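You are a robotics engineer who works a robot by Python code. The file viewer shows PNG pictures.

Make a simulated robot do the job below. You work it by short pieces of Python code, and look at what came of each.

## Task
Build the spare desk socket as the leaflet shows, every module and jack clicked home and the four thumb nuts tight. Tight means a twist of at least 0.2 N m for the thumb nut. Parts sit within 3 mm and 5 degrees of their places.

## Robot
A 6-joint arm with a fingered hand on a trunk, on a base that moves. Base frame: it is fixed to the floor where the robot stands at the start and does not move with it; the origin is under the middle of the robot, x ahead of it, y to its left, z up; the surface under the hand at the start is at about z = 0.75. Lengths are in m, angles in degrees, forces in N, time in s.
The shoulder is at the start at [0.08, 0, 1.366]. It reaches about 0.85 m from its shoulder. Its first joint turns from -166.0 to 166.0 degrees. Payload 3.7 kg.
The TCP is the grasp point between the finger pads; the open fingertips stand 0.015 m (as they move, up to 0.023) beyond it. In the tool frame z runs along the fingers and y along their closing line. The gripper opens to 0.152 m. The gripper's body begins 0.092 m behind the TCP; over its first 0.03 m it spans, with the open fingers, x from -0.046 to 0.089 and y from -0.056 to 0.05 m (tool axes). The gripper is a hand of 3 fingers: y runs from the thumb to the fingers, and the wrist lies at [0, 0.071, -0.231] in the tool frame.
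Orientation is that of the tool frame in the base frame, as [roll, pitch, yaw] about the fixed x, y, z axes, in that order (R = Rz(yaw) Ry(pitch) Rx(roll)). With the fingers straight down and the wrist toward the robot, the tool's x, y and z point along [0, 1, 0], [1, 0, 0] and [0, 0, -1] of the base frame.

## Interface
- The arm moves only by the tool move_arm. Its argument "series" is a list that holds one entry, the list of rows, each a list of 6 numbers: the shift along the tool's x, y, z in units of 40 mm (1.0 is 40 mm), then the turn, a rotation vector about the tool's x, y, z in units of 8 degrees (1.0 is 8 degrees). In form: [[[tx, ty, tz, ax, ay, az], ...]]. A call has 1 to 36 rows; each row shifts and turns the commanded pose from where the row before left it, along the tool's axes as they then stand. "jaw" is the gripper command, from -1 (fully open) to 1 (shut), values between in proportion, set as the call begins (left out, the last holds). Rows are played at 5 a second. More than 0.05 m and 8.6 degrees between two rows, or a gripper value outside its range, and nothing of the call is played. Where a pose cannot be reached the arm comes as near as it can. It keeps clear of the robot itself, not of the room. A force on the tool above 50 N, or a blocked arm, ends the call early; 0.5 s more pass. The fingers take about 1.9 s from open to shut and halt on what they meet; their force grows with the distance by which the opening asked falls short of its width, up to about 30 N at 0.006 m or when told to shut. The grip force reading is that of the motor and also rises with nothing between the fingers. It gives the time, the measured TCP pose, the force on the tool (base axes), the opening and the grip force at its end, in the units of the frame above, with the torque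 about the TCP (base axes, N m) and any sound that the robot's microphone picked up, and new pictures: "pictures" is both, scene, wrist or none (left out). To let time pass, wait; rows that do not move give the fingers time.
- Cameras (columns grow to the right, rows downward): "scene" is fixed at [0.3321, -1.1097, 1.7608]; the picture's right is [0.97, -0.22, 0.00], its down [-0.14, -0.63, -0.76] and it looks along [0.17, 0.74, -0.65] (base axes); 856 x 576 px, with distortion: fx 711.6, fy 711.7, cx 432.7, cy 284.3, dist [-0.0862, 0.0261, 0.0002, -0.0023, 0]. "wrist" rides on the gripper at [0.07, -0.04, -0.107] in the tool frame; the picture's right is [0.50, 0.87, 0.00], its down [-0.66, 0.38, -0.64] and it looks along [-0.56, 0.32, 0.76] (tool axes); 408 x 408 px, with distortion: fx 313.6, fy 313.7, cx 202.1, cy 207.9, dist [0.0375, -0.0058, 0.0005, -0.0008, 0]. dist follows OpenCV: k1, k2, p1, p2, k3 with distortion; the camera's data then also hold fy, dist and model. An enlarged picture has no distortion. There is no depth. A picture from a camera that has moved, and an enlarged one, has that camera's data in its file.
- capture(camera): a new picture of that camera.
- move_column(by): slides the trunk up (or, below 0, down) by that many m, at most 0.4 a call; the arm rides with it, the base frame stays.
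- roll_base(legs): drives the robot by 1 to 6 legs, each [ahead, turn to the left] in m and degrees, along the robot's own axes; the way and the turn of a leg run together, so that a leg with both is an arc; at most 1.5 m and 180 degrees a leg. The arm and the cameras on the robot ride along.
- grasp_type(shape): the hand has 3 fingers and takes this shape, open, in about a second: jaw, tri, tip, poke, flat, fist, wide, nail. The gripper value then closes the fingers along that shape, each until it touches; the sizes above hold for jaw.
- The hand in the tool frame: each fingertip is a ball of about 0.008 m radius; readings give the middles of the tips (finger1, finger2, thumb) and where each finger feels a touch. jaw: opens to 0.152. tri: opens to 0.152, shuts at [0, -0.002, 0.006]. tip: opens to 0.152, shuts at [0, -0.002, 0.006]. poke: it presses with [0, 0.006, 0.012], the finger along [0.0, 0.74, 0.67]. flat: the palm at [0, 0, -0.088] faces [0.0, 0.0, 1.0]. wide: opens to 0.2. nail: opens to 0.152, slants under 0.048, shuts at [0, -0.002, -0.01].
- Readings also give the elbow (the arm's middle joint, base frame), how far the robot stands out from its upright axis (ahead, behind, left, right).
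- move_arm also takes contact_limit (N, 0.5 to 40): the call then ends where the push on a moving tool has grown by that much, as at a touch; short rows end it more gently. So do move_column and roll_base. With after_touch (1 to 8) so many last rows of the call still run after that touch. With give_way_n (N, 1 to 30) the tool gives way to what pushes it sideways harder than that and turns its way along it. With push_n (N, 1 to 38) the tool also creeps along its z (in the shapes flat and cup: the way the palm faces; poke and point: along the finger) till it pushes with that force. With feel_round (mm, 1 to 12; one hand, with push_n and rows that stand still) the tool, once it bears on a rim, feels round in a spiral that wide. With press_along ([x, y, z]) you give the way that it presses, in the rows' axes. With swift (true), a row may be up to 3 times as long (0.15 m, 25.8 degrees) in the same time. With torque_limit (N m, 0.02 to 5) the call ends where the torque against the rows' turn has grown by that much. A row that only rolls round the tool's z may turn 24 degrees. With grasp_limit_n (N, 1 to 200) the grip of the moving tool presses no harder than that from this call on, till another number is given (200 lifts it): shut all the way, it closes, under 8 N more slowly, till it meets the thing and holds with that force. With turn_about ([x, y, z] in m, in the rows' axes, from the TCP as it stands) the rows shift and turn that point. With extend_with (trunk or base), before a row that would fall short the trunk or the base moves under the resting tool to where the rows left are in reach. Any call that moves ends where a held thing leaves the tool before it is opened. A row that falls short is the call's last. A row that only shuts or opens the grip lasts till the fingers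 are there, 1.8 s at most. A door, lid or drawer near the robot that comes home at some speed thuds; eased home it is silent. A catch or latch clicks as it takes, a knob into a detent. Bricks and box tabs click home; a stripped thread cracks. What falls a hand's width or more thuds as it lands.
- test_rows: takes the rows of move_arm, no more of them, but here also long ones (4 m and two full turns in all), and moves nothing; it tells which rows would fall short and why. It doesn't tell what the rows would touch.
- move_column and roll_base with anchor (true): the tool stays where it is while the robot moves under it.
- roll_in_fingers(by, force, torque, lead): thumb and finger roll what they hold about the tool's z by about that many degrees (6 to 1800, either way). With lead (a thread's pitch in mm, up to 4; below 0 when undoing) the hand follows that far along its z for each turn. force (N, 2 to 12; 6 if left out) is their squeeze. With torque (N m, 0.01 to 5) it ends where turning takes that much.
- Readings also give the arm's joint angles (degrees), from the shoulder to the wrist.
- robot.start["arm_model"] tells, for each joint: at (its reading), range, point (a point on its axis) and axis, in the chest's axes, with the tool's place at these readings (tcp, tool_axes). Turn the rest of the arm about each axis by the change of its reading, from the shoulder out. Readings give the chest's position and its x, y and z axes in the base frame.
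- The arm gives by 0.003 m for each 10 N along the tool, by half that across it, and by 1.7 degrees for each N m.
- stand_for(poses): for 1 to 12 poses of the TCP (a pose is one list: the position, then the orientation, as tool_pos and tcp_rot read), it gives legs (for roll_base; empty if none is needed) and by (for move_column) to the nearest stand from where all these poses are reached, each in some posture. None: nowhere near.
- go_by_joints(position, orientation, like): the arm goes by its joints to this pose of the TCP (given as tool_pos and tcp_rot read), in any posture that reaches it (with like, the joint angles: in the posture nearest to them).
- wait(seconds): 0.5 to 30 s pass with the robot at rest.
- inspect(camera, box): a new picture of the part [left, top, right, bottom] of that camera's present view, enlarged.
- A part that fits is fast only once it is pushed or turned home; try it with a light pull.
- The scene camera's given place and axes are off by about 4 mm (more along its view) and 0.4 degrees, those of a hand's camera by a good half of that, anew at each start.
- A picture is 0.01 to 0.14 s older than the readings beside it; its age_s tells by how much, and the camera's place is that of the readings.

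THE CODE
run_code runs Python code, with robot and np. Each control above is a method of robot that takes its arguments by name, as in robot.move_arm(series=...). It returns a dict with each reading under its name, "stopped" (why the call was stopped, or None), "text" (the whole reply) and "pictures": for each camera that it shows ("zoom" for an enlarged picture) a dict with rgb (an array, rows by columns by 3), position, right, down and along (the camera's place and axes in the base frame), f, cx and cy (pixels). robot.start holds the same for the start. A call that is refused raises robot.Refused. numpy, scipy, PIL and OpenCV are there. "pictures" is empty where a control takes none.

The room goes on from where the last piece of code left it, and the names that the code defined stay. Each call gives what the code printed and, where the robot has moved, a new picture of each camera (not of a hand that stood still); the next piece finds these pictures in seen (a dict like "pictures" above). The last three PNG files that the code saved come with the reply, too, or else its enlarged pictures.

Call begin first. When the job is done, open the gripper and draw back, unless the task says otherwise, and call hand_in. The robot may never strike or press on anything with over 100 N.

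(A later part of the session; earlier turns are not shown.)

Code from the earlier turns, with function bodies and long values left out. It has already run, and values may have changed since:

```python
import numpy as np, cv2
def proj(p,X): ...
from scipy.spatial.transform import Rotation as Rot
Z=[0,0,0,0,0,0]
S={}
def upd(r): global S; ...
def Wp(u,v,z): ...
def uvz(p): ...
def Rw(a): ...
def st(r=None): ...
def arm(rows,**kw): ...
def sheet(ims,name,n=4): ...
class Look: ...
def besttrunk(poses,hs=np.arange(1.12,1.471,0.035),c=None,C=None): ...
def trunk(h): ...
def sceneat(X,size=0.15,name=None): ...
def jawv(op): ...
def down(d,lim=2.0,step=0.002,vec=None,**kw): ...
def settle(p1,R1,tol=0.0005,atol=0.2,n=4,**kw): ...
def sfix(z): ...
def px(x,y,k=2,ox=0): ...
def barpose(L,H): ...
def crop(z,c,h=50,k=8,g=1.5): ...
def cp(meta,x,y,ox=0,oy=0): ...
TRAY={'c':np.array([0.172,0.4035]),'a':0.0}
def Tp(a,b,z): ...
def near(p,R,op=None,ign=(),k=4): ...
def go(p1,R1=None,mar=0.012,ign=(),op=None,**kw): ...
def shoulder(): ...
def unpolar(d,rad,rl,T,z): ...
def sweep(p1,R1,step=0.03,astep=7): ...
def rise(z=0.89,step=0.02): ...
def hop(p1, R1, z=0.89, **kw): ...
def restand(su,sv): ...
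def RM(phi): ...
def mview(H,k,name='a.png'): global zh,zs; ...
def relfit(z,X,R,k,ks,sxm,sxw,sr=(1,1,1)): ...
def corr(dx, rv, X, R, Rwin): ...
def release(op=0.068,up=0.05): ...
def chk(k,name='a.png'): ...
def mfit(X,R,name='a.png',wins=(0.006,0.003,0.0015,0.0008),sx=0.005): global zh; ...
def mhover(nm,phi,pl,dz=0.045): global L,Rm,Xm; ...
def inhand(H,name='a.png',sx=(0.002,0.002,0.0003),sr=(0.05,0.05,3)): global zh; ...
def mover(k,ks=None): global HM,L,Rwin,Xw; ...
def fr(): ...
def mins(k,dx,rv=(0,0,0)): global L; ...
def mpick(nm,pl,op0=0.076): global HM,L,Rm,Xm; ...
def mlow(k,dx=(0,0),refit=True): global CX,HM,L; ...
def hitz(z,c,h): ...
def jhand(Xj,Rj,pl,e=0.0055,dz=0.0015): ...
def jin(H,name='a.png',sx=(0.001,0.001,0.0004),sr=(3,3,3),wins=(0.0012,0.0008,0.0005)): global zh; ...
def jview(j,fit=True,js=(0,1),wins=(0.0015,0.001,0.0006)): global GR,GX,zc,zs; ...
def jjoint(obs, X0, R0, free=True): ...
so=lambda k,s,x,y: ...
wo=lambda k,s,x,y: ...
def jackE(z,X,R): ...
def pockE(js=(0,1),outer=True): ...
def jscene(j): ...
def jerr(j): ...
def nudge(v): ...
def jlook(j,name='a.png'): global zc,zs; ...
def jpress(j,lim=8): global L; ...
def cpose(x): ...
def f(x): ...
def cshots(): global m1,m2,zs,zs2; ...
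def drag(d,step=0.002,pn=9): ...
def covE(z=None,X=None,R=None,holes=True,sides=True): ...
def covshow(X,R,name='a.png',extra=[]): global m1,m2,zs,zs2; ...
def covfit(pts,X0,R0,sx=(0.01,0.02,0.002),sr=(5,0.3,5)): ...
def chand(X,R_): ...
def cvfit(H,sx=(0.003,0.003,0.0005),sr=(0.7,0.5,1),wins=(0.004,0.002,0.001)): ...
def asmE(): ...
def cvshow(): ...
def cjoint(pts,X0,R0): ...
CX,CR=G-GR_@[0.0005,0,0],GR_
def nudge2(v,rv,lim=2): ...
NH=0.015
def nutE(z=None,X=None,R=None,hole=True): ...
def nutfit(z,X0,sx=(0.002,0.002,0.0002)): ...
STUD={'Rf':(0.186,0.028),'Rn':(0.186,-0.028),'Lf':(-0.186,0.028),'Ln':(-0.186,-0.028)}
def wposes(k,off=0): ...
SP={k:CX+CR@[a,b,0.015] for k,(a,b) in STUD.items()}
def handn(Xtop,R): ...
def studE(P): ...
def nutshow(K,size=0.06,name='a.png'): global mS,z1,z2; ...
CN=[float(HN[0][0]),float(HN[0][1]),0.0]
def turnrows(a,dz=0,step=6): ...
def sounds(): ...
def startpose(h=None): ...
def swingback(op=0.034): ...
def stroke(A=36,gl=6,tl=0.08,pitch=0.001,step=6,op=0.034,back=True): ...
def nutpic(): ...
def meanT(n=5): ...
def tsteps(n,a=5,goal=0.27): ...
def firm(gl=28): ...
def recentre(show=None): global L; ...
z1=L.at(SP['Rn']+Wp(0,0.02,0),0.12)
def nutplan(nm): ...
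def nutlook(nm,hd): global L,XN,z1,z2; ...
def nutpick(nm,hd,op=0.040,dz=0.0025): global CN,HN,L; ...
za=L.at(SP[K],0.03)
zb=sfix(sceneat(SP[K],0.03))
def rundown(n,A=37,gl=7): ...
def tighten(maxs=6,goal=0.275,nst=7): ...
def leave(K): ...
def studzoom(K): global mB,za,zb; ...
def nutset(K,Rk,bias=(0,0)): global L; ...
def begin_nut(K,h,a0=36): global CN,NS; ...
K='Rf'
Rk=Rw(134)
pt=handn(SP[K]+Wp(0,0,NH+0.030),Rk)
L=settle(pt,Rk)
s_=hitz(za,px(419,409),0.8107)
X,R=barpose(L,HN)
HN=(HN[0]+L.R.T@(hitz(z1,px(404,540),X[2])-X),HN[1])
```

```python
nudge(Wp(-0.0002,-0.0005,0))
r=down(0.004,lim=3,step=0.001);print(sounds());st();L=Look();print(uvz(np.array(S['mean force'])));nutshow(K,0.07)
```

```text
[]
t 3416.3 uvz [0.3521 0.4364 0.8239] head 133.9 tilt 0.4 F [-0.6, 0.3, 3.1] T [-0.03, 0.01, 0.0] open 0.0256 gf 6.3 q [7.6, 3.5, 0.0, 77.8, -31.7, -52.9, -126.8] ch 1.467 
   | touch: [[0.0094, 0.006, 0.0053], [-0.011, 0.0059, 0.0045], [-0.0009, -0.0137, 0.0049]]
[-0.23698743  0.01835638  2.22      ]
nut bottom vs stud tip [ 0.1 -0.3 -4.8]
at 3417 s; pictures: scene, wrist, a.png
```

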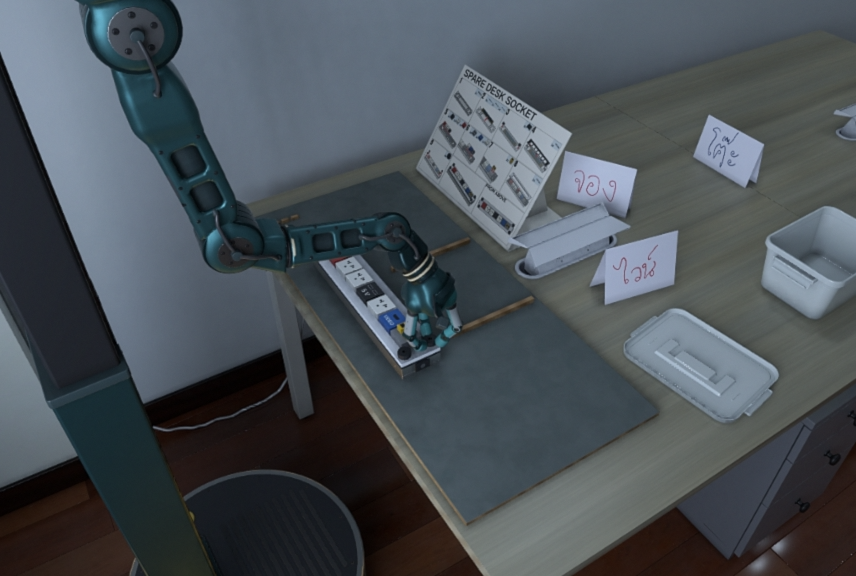

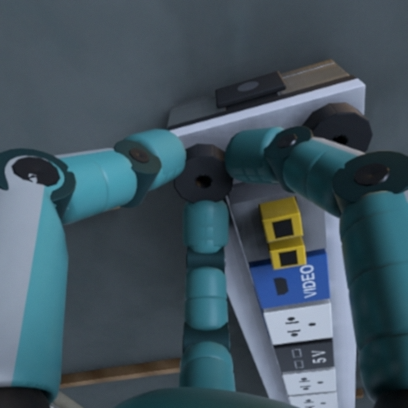

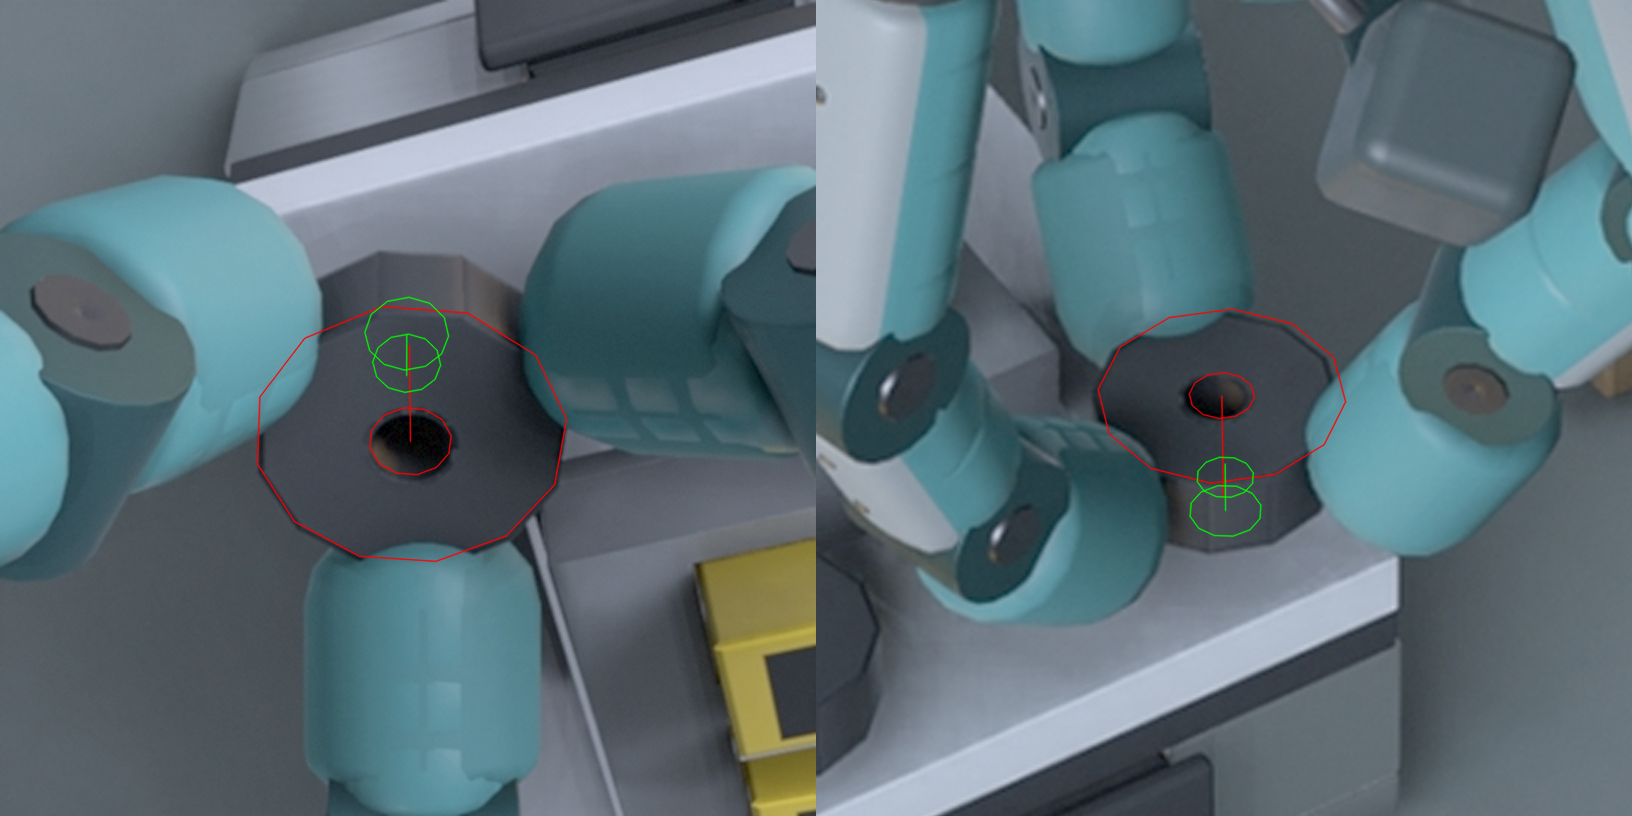

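```python
begin_nut(K,136,33)
print(rundown(20,A=36));L=Look();nutshow(K,0.07)
```

```text
t 3418.5 uvz [0.3518 0.4366 0.8234] head 101.0 tilt 0.5 F [0.2, 0.0, 2.9] T [0.02, -0.02, 0.03] open 0.0257 gf 7.0 q [3.9, 9.8, 0.0, 69.6, -41.1, -73.1, -93.0] ch 1.467 
   | touch: [[0.0112, 0.0064, 0.0049], [-0.0114, 0.0058, 0.0045], [-0.001, -0.0133, 0.0044]]
  nut moved [0.3 0.2 0. ] hand off [-0.3  0.4  0.9]
  69 [20.7, 18.1, 17.8] 5.0 [ 0.3 -0.2 -0.1] a 36.3 F [ 2.8 -0.1  0.7] Tz 0.07 z 0.8222   
 105 [19.4, 19.0, 18.3] 6.8 [-0.   0.6 -0.1] a 35.7 F [ 1.9 -0.7 -0.5] Tz 0.06 z 0.8236   
 141 [19.7, 18.4, 18.7] 7.2 [0.9 0.5 0.4] a 36.1 F [ 3.8 -0.7  0.5] Tz 0.01 z 0.8231   
 177 [19.5, 17.5, 19.9] 4.8 [ 0.5 -0.   0.3] a 35.9 F [0.7 0.7 0.5] Tz 0.02 z 0.8227   
  nut moved [-0.1  0.1  0. ] hand off [-0.3  0.4  2.8]
 213 [20.3, 18.7, 18.6] 4.8 [ 0.6  0.2 -0. ] a 36.2 F [ 3.9 -0.8  0.2] Tz 0.06 z 0.8241   
 249 [19.1, 18.1, 17.7] 4.7 [ 0.4 -0.   0.4] a 36.0 F [ 3.2 -0.3  0.3] Tz 0.04 z 0.8223   
 285 [20.1, 18.5, 17.6] 7.1 [0.1 0.2 0. ] a 35.9 F [-1.5 -1.4  0.9] Tz 0.01 z 0.8222   
 321 [18.7, 20.1, 18.0] 4.8 [-0.1 -0.2  0.1] a 35.8 F [ 1.1 -2.2  1.2] Tz 0.04 z 0.8223   
  nut moved [-1.  -0.8  0. ] hand off [0.  1.7 2.2]
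 357 [20.8, 18.5, 17.9] 5.6 [ 0.3 -0.6 -0.2] a 35.8 F [ 1.9 -2.4 -0.3] Tz 0.02 z 0.8232   
 393 [18.9, 18.4, 18.8] 7.2 [0.1 0.  0.2] a 36.0 F [ 0.9  0.4 -0.8] Tz 0.03 z 0.8227   
 429 [18.3, 18.2, 19.0] 4.5 [0.1 0.2 0.3] a 36.2 F [ 1.7 -0.  -0.8] Tz 0.01 z 0.8224   
 465 [18.4, 18.7, 20.8] 5.0 [ 0.6 -0.   0.1] a 36.2 F [-2.5 -1.5 -0.9] Tz 0.02 z 0.8214   
  nut moved [0.5 1.2 0. ] hand off [-0.1 -0.2  2.2]
 501 [18.4, 18.0, 18.9] 5.1 [-0.4 -0.6  0.1] a 35.9 F [-0.9  0.3  0.7] Tz 0.01 z 0.8220   
 537 [19.8, 18.1, 17.8] 6.0 [0.3 0.4 0.3] a 35.9 F [ 1.5  0.2 -0.2] Tz 0.03 z 0.8214   
 573 [19.3, 18.6, 17.9] 5.1 [ 0.3 -0.1  0.3] a 36.2 F [ 2.7 -2.7 -0.1] Tz -0.01 z 0.8216   
 609 [19.9, 19.1, 19.1] 5.5 [ 0.4 -0.7  0. ] a 35.9 F [ 1.9 -1.9  0.2] Tz 0.01 z 0.8216   
  nut moved [-0.2 -0.2  0. ] hand off [0.6 0.5 0.9]
 645 [20.2, 17.8, 18.9] 4.9 [ 0.2 -0.6  0.1] a 35.9 F [-1.8 -2.4  0.8] Tz -0.03 z 0.8200   
 681 [19.5, 18.5, 19.1] 4.9 [ 0.3 -0.1  0.3] a 36.3 F [ 1.  -1.1  0.3] Tz 0.04 z 0.8219   
 717 [20.0, 18.4, 18.7] 5.0 [ 0.1 -0.5  0.1] a 36.1 F [ 2.1 -1.4 -0.2] Tz 0.01 z 0.8210   
 754 [20.0, 17.3, 21.0] 5.0 [0.2 0.  0. ] a 36.2 F [ 1.2 -2.4  0.3] Tz 0.04 z 0.8205   
  nut moved [ 0.4 -0.1 -0. ] hand off [-0.9  1.1  0.7]
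None
nut bottom vs stud tip [-1.8  2.9 -7.9]
at 3540 s; pictures: scene, wrist, b.png, a.png
```

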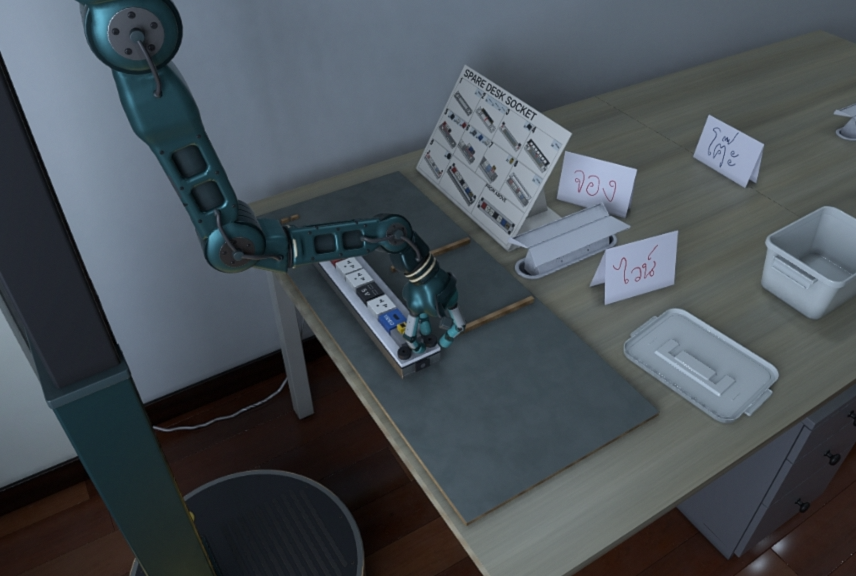

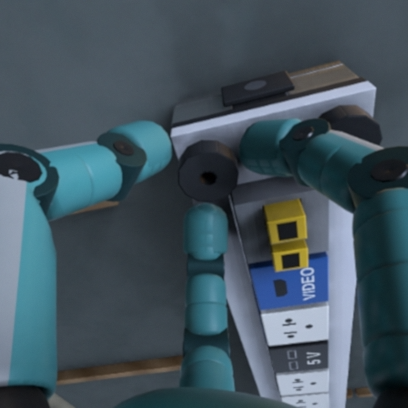

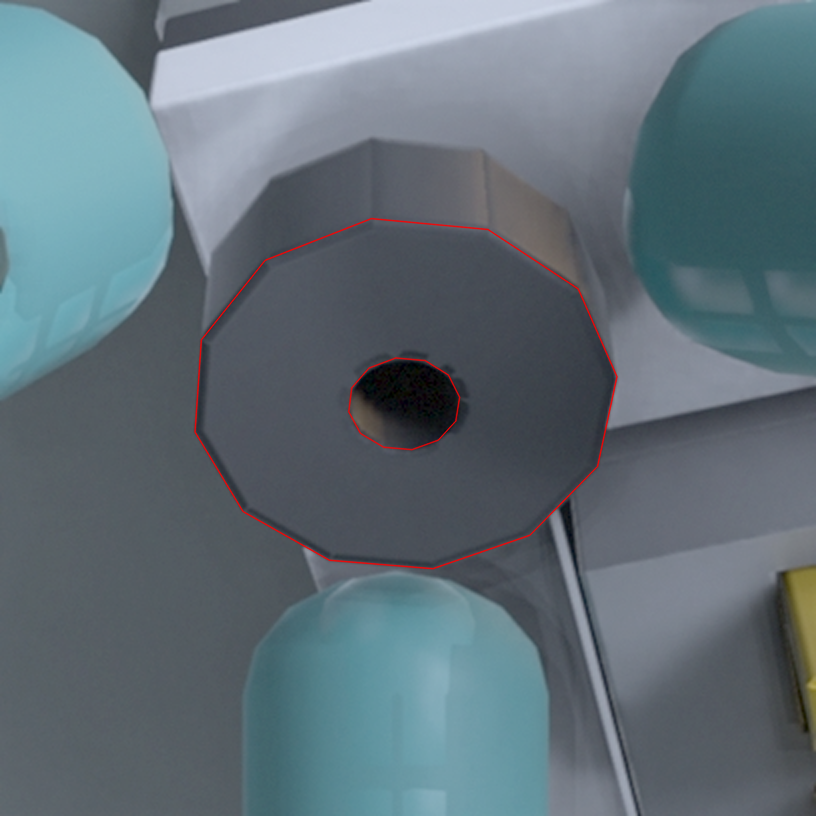

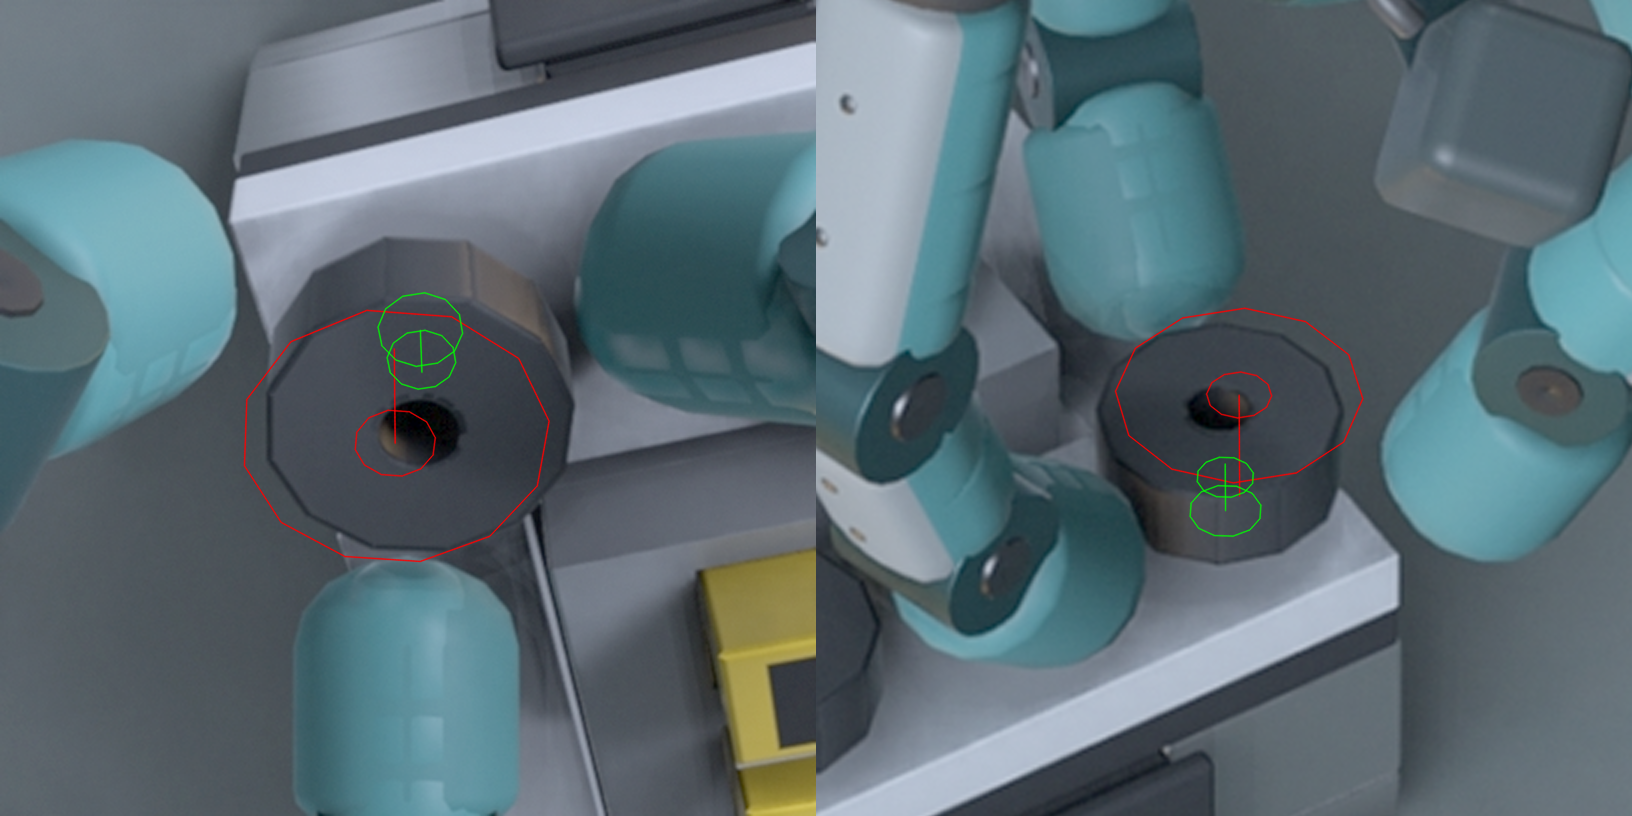

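```python
print(rundown(16,A=36));L=Look();nutshow(K,0.07)
```

```text
790 [19.8, 18.1, 19.2] 4.8 [ 0.1 -0.5  0.2] a 36.2 F [ 0.4 -1.7  0.3] Tz 0.0 z 0.8200   
 826 [18.6, 18.7, 19.2] 5.5 [ 0.4 -0.5  0.6] a 36.1 F [-0.6  0.5  0.2] Tz 0.02 z 0.8204   
 862 [18.4, 19.5, 19.0] 7.3 [ 0.1 -0.   0.3] a 36.2 F [ 2.6 -1.1 -0.5] Tz 0.02 z 0.8205   
 898 [20.0, 18.4, 19.0] 5.1 [ 0.2 -0.   0.3] a 36.1 F [ 1.4  1.9 -0.1] Tz 0.04 z 0.8204   
  nut moved [0.2 0.1 0. ] hand off [0.2 0.5 1.1]
 934 [20.0, 17.6, 18.9] 7.1 [-0.1 -0.2  0.2] a 36.0 F [-0.3 -0.6 -0.3] Tz 0.05 z 0.8204   
 971 [19.3, 17.4, 18.9] 5.4 [-0.5 -0.4  0.4] a 36.3 F [-2.3  1.2  0.2] Tz -0.01 z 0.8198   
1006 [17.7, 20.2, 18.1] 4.6 [-0.3  0.6  0.2] a 35.9 F [-0.  -0.3  0.3] Tz 0.01 z 0.8198   
1043 [20.0, 17.4, 20.1] 4.7 [0.4 0.1 0.1] a 36.2 F [ 2.3 -0.8 -0.2] Tz 0.03 z 0.8201   
  nut moved [-0.4 -0.   0. ] hand off [-0.4  0.1  2.4]
1078 [19.5, 18.4, 19.3] 4.4 [ 0.8 -0.2  0.3] a 35.8 F [ 1.8 -0.5 -0.6] Tz 0.06 z 0.8211   
1114 [20.7, 16.8, 19.8] 5.5 [ 0.1 -0.7  0. ] a 35.8 F [ 0.5 -1.2  0. ] Tz 0.0 z 0.8207   
1150 [19.2, 18.3, 18.6] 4.9 [-0.3 -0.5  0.1] a 36.2 F [-0.4 -1.   0.3] Tz 0.02 z 0.8208   
1187 [19.5, 17.1, 18.4] 4.7 [ 0.3 -0.7 -0. ] a 36.1 F [ 2.8 -0.1 -0.7] Tz 0.03 z 0.8198   
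  nut moved [-0.8  0.8  0.1] hand off [ 0.3 -1.1  1.6]
1223 [18.4, 18.7, 20.3] 4.7 [0.5 0.4 0.1] a 36.5 F [-0.5 -0.  -0.1] Tz 0.02 z 0.8190   
1259 [20.5, 16.2, 18.8] 5.2 [ 0.5 -0.2  0.2] a 36.2 F [ 3.4 -1.1  0. ] Tz 0.04 z 0.8211   
1295 [20.3, 18.4, 18.0] 4.6 [0.8 0.2 0.2] a 35.9 F [ 4.3 -0.2  1.2] Tz 0.08 z 0.8192   
1331 [20.0, 17.8, 18.5] 5.3 [ 0.7  0.4 -0. ] a 36.2 F [3.1 0.8 0.6] Tz 0.03 z 0.8197   
  nut moved [-0.2 -1.2  0.1] hand off [-0.4  1.5  2.1]
None
nut bottom vs stud tip [-2.6  2.9 -7.9]
at 3637 s; pictures: scene, wrist, a.png
```

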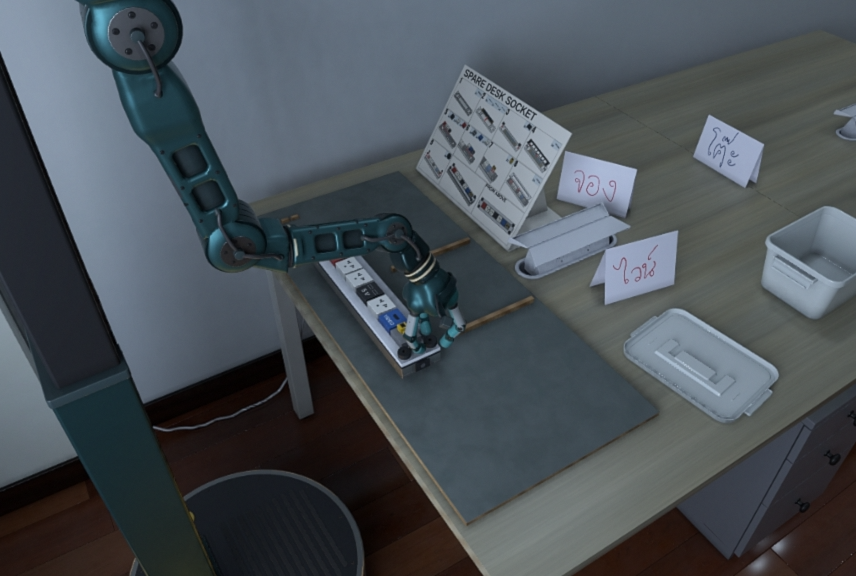

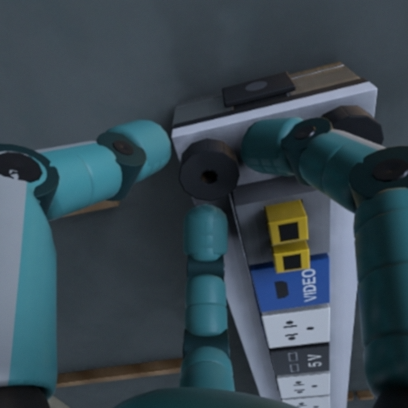

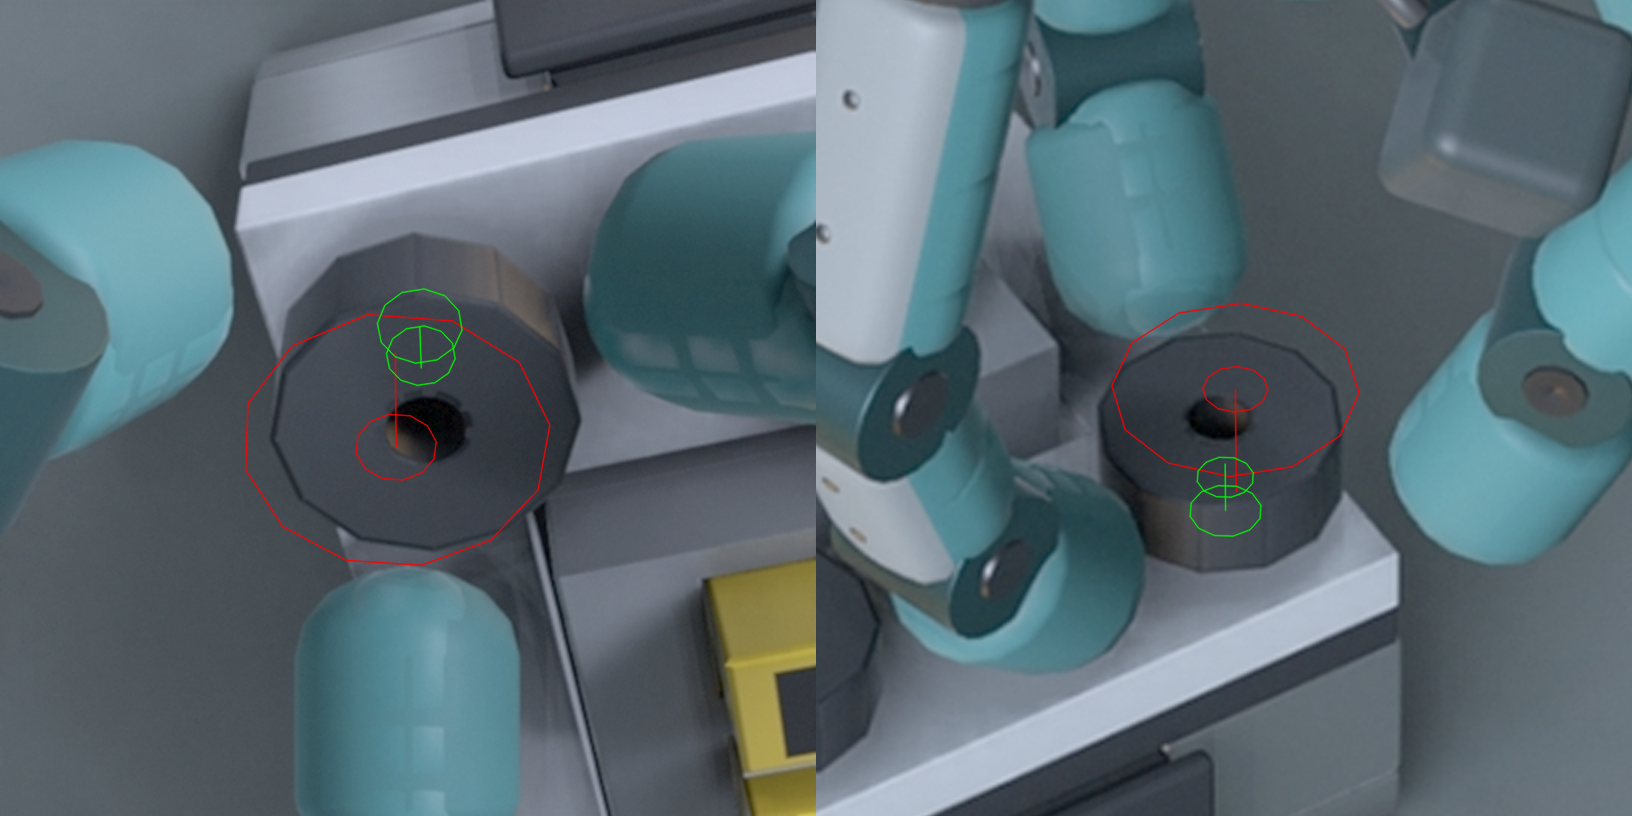

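```python
if not any(fr()[1]): print(rundown(14,A=36,gl=9))
L=Look();nutshow(K,0.07)
```

```text
1367 [20.4, 17.3, 19.0] 6.5 [ 0.8 -0.2  0.1] a 35.9 F [ 3.3 -1.2 -0.2] Tz 0.05 z 0.8198   
1404 [18.3, 16.9, 20.0] 5.5 [0.7 0.3 0.1] a 36.3 F [-0.9  1.5  0.4] Tz 0.06 z 0.8188   
1439 [18.2, 17.3, 19.7] 9.2 [0.6 0.8 0.1] a 35.9 F [ 2.   2.2 -0.2] Tz 0.01 z 0.8194   
1476 [17.6, 18.9, 19.4] 6.8 [0.5 0.8 0. ] a 36.2 F [1.2 2.2 0.4] Tz 0.05 z 0.8202   
  nut moved [ 1.5  0.8 -0. ] hand off [0.1 0.6 0.9]
1512 [19.2, 18.1, 19.1] 6.7 [0.7 0.4 0.1] a 36.0 F [3.1 1.1 0.8] Tz 0.01 z 0.8184   
1548 [19.4, 17.8, 17.5] 6.2 [ 0.4 -0.6  0.3] a 36.4 F [ 2.1 -1.5  0. ] Tz 0.01 z 0.8199   
1584 [20.6, 18.5, 16.8] 8.6 [-0.6 -1.3  0.2] a 36.2 F [-1.2 -1.2  0.3] Tz 0.04 z 0.8193   
1610 [18.1, 18.5, 17.5] 6.4 [ 0.1 -0.   0.2] a 25.5 F [ 1.8  2.1 -1. ] Tz 0.04 z 0.8195 stopped in row 5: the torque grew by the amount asked; the c  
stopped in row 5: the torque grew by the amount asked; the commanded pose is now the measured one
nut bottom vs stud tip [-0.1  3.3 -9. ]
at 3686 s; pictures: scene, wrist, a.png
```

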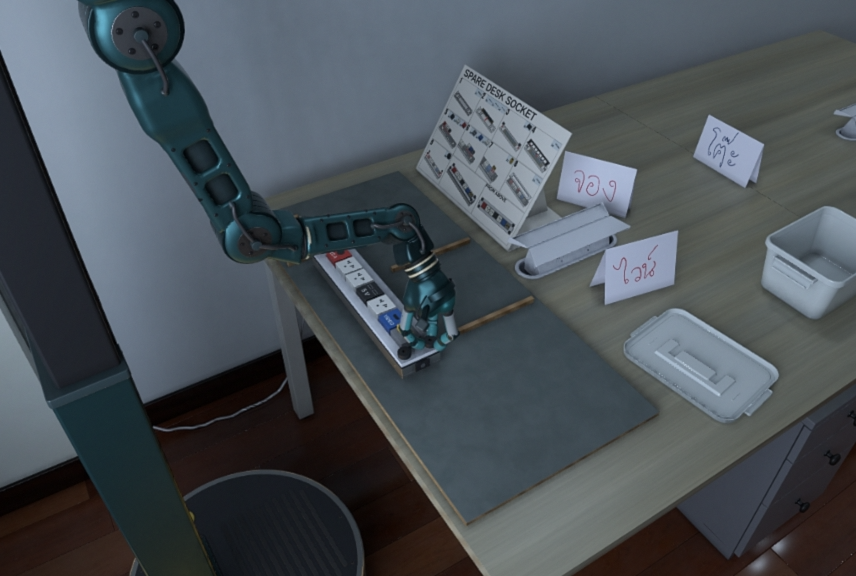

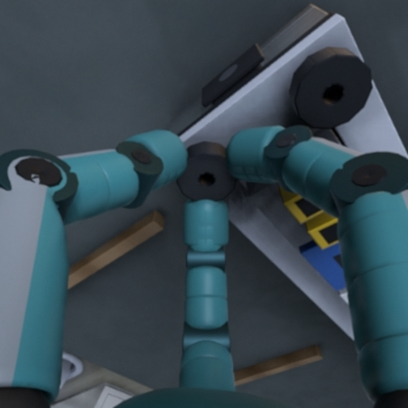

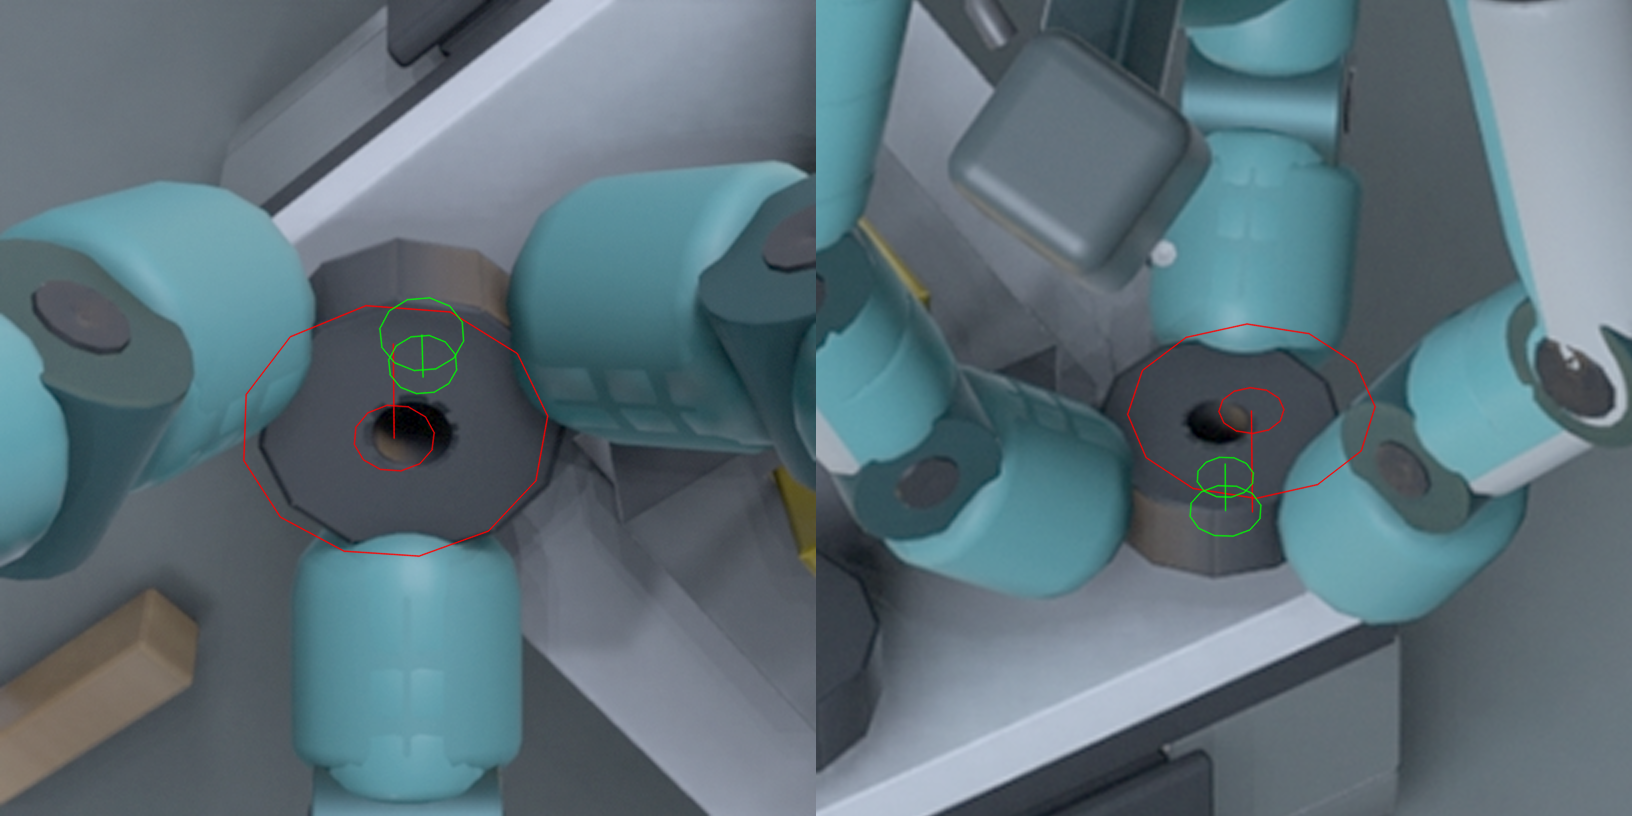

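```python
print(tighten(maxs=7,nst=7))
```

```text
nut moved [-0.8 -0.2  0. ] hand off [1.  0.3 1.6]
grip ([16.8, 17.4, 17.2], [True, True, True], 30.7) (array([0.   , 0.015, 0.04 ]), array([ 3.76, -0.92,  0.12]))
 stroke 0 [0.11  0.127 0.107 0.123 0.127 0.113 0.167] F [-0.95 -2.53 -0.  ] head 101.0 [16.8, 16.1, 17.0] None
  nut moved [ 0.  -0.3  0. ] hand off [-0.9  0.4  1.6]
grip ([16.1, 17.2, 18.1], [True, True, True], 30.4) (array([-0.01 ,  0.02 ,  0.085]), array([-2.55, -0.1 ,  0.18]))
 stroke 1 [0.17  0.173 0.17  0.17  0.15  0.23  0.198] F [ 0.47 -1.21 -1.52] head 101.2 [18.7, 16.3, 16.1] None
  nut moved [ 1.4 -1.9 -0. ] hand off [-1.9  1.1  2.8]
grip ([17.4, 18.5, 16.4], [True, True, True], 30.2) (array([ 0.005,  0.04 , -0.055]), array([ 0.27, -0.77, -2.66]))
 stroke 2 [0.158 0.253 0.262 0.26  0.27  0.3   0.3  ] F [-0.29 -1.17 -3.42] head 101.7 [17.4, 18.5, 15.7] None
[np.float64(0.158), np.float64(0.253), np.float64(0.262), np.float64(0.26), np.float64(0.27), np.float64(0.3), np.float64(0.3)]
at 3772 s; pictures: scene, wrist, a.png
```

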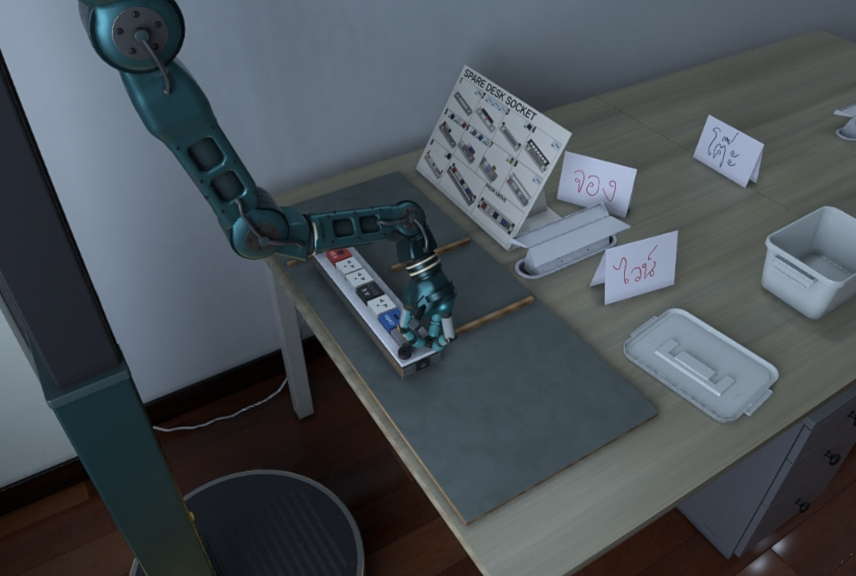

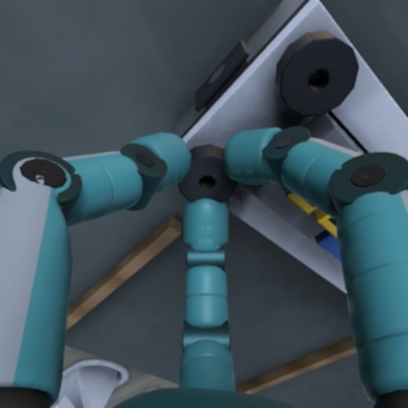

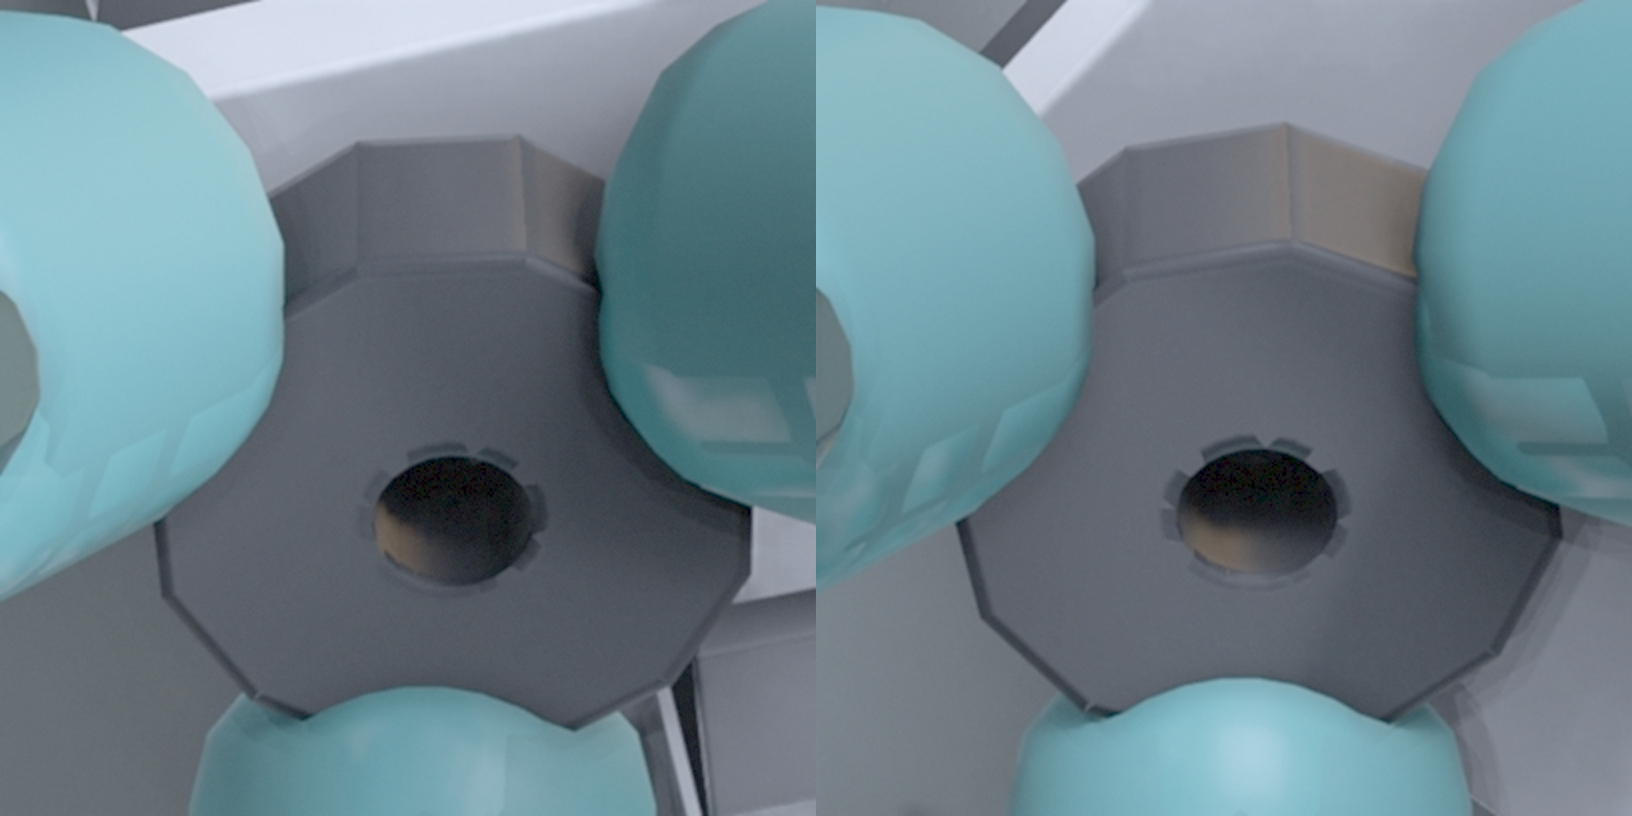

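```python
arm(turnrows(-4,0,2),turn_about=CN)
r=down(0.003,lim=3,step=0.001);print(meanT(2))
leave(K)
rise(0.93);sweep(*unpolar(0.36,-45,130,np.eye(3),0.96))
zL=sfix(sceneat(Tp(-0.13,0,0.80),0.14));zR=sfix(sceneat(Tp(0.13,0,0.80),0.14))
sheet([crop(zL,proj(zL,Tp(-0.14,0,0.80)),204,2,1.4)[0],crop(zR,proj(zR,Tp(0.15,0,0.80)),204,2,1.4)[0]],'a.png',2)
```

```text
(array([ 0.   , -0.045,  0.035]), array([1.25, 2.23, 0.32]))
([26.1, 25.9, 25.3], [False, False, False], 0.1) []
at 3785 s; pictures: scene, wrist, a.png
```

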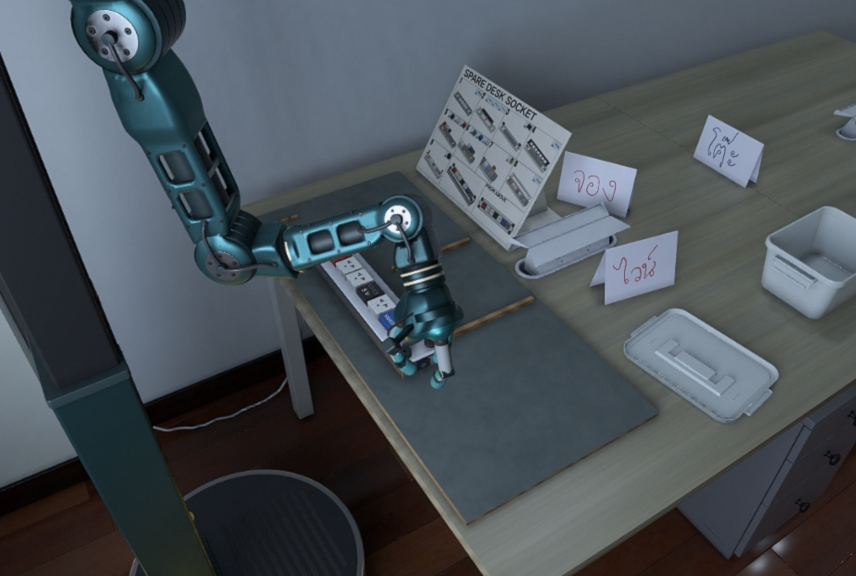

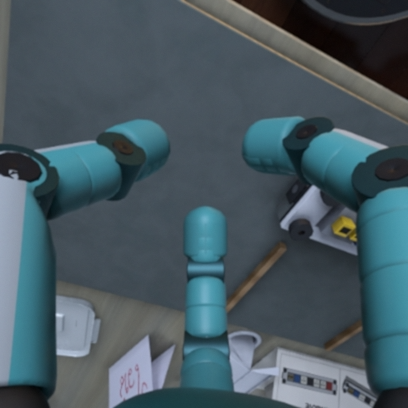

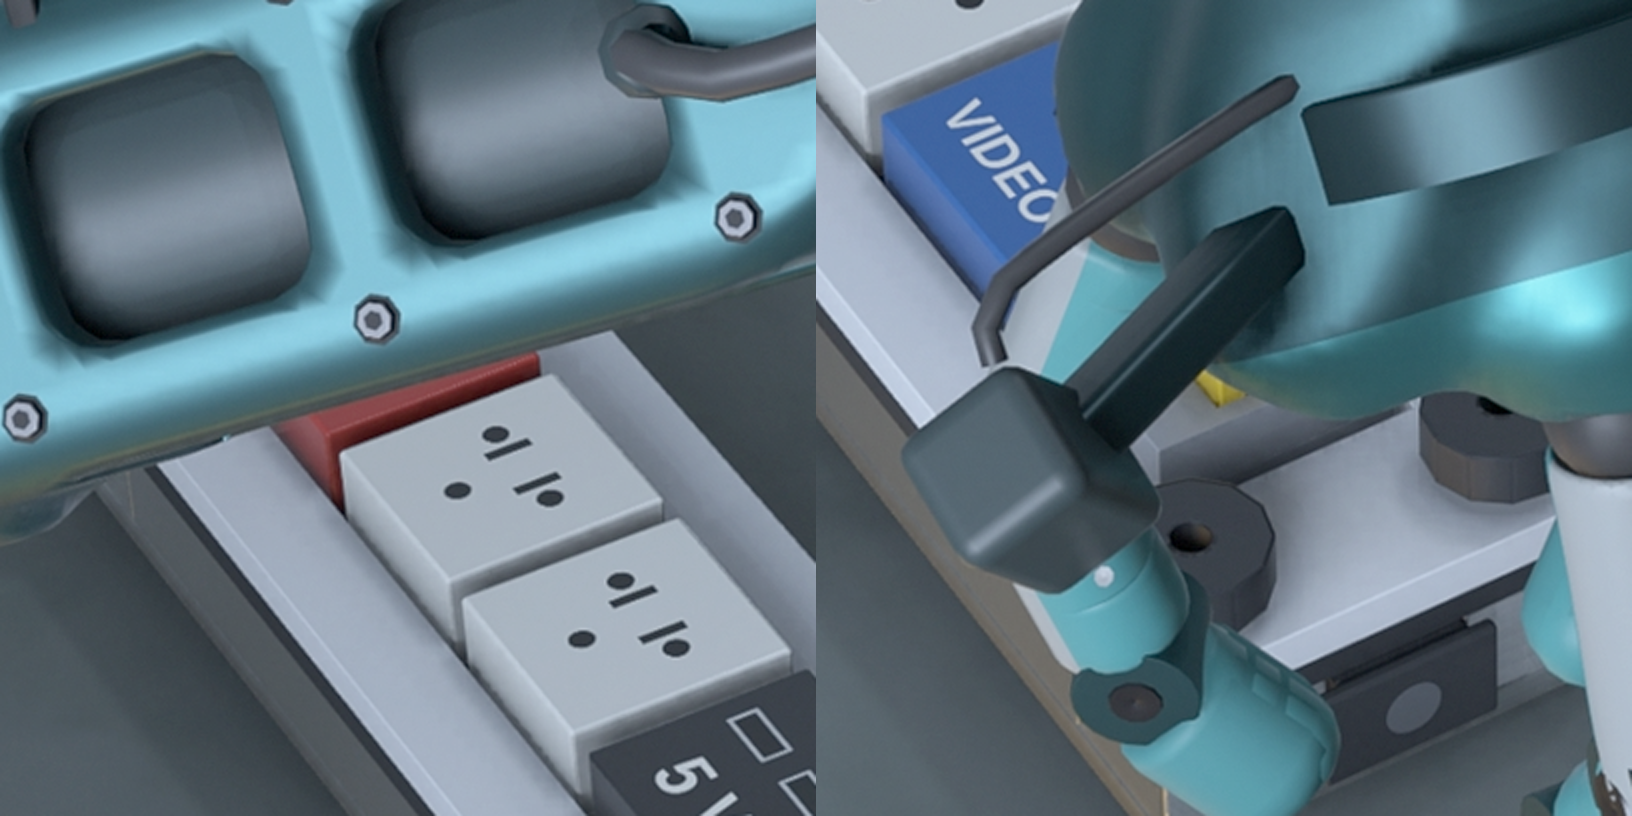

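```python
r=upd(robot.grasp_type(shape='jaw'));arm([Z]*3,jaw=jawv(0.135))
Rg=Rw(120)
for z in(0.782,0.786,0.79):
    print(z,near(Tp(0,0.0195,z),Rg,0.105,('table',),5),near(Tp(0,0.0195,z),Rg,0.135,('table',),3))
print(besttrunk([(Tp(0,0.0195,0.786),Rg),(Tp(0.035,0.015,0.786),Rg),(Tp(0,0.0195,0.88),Rg)]))
hop(Tp(0,0.0195,0.9),Rg,z=0.90);L=Look()
def traymodel():
    X=Tp(0,0,0.8037);R=RM(TRAY['a']) if 0 else Rot.from_euler('z',TRAY['a']+0.1,degrees=True).as_matrix()@CR
    return X,R
X,R=traymodel();covshow(X,R)
```

```text
0.782 [('carrier', -10.3), ('cover', -10.3), ('t_near', -10.3), ('t_floor', -2.8), ('t_far', -1.6)] [('carrier', 4.7), ('cover', 4.7), ('t_near', 4.7)]
0.786 [('carrier', -10.3), ('cover', -10.3), ('t_near', -10.3), ('t_far', -1.6), ('t_floor', 1.2)] [('carrier', 4.7), ('cover', 4.7), ('t_near', 4.7)]
0.79 [('carrier', -10.3), ('cover', -10.3), ('t_near', -10.3), ('t_far', -1.6), ('t_floor', 5.2)] [('carrier', 4.7), ('cover', 4.7), ('t_near', 4.7)]
(np.float64(1.4699999999999993), [-1.0, -1.0, -1.0, -1.0, -1.0, -1.0, 3.0, 9.0, 14.0, 20.0, 26.0])
at 3793 s; pictures: scene, wrist, a.png, b.png
```

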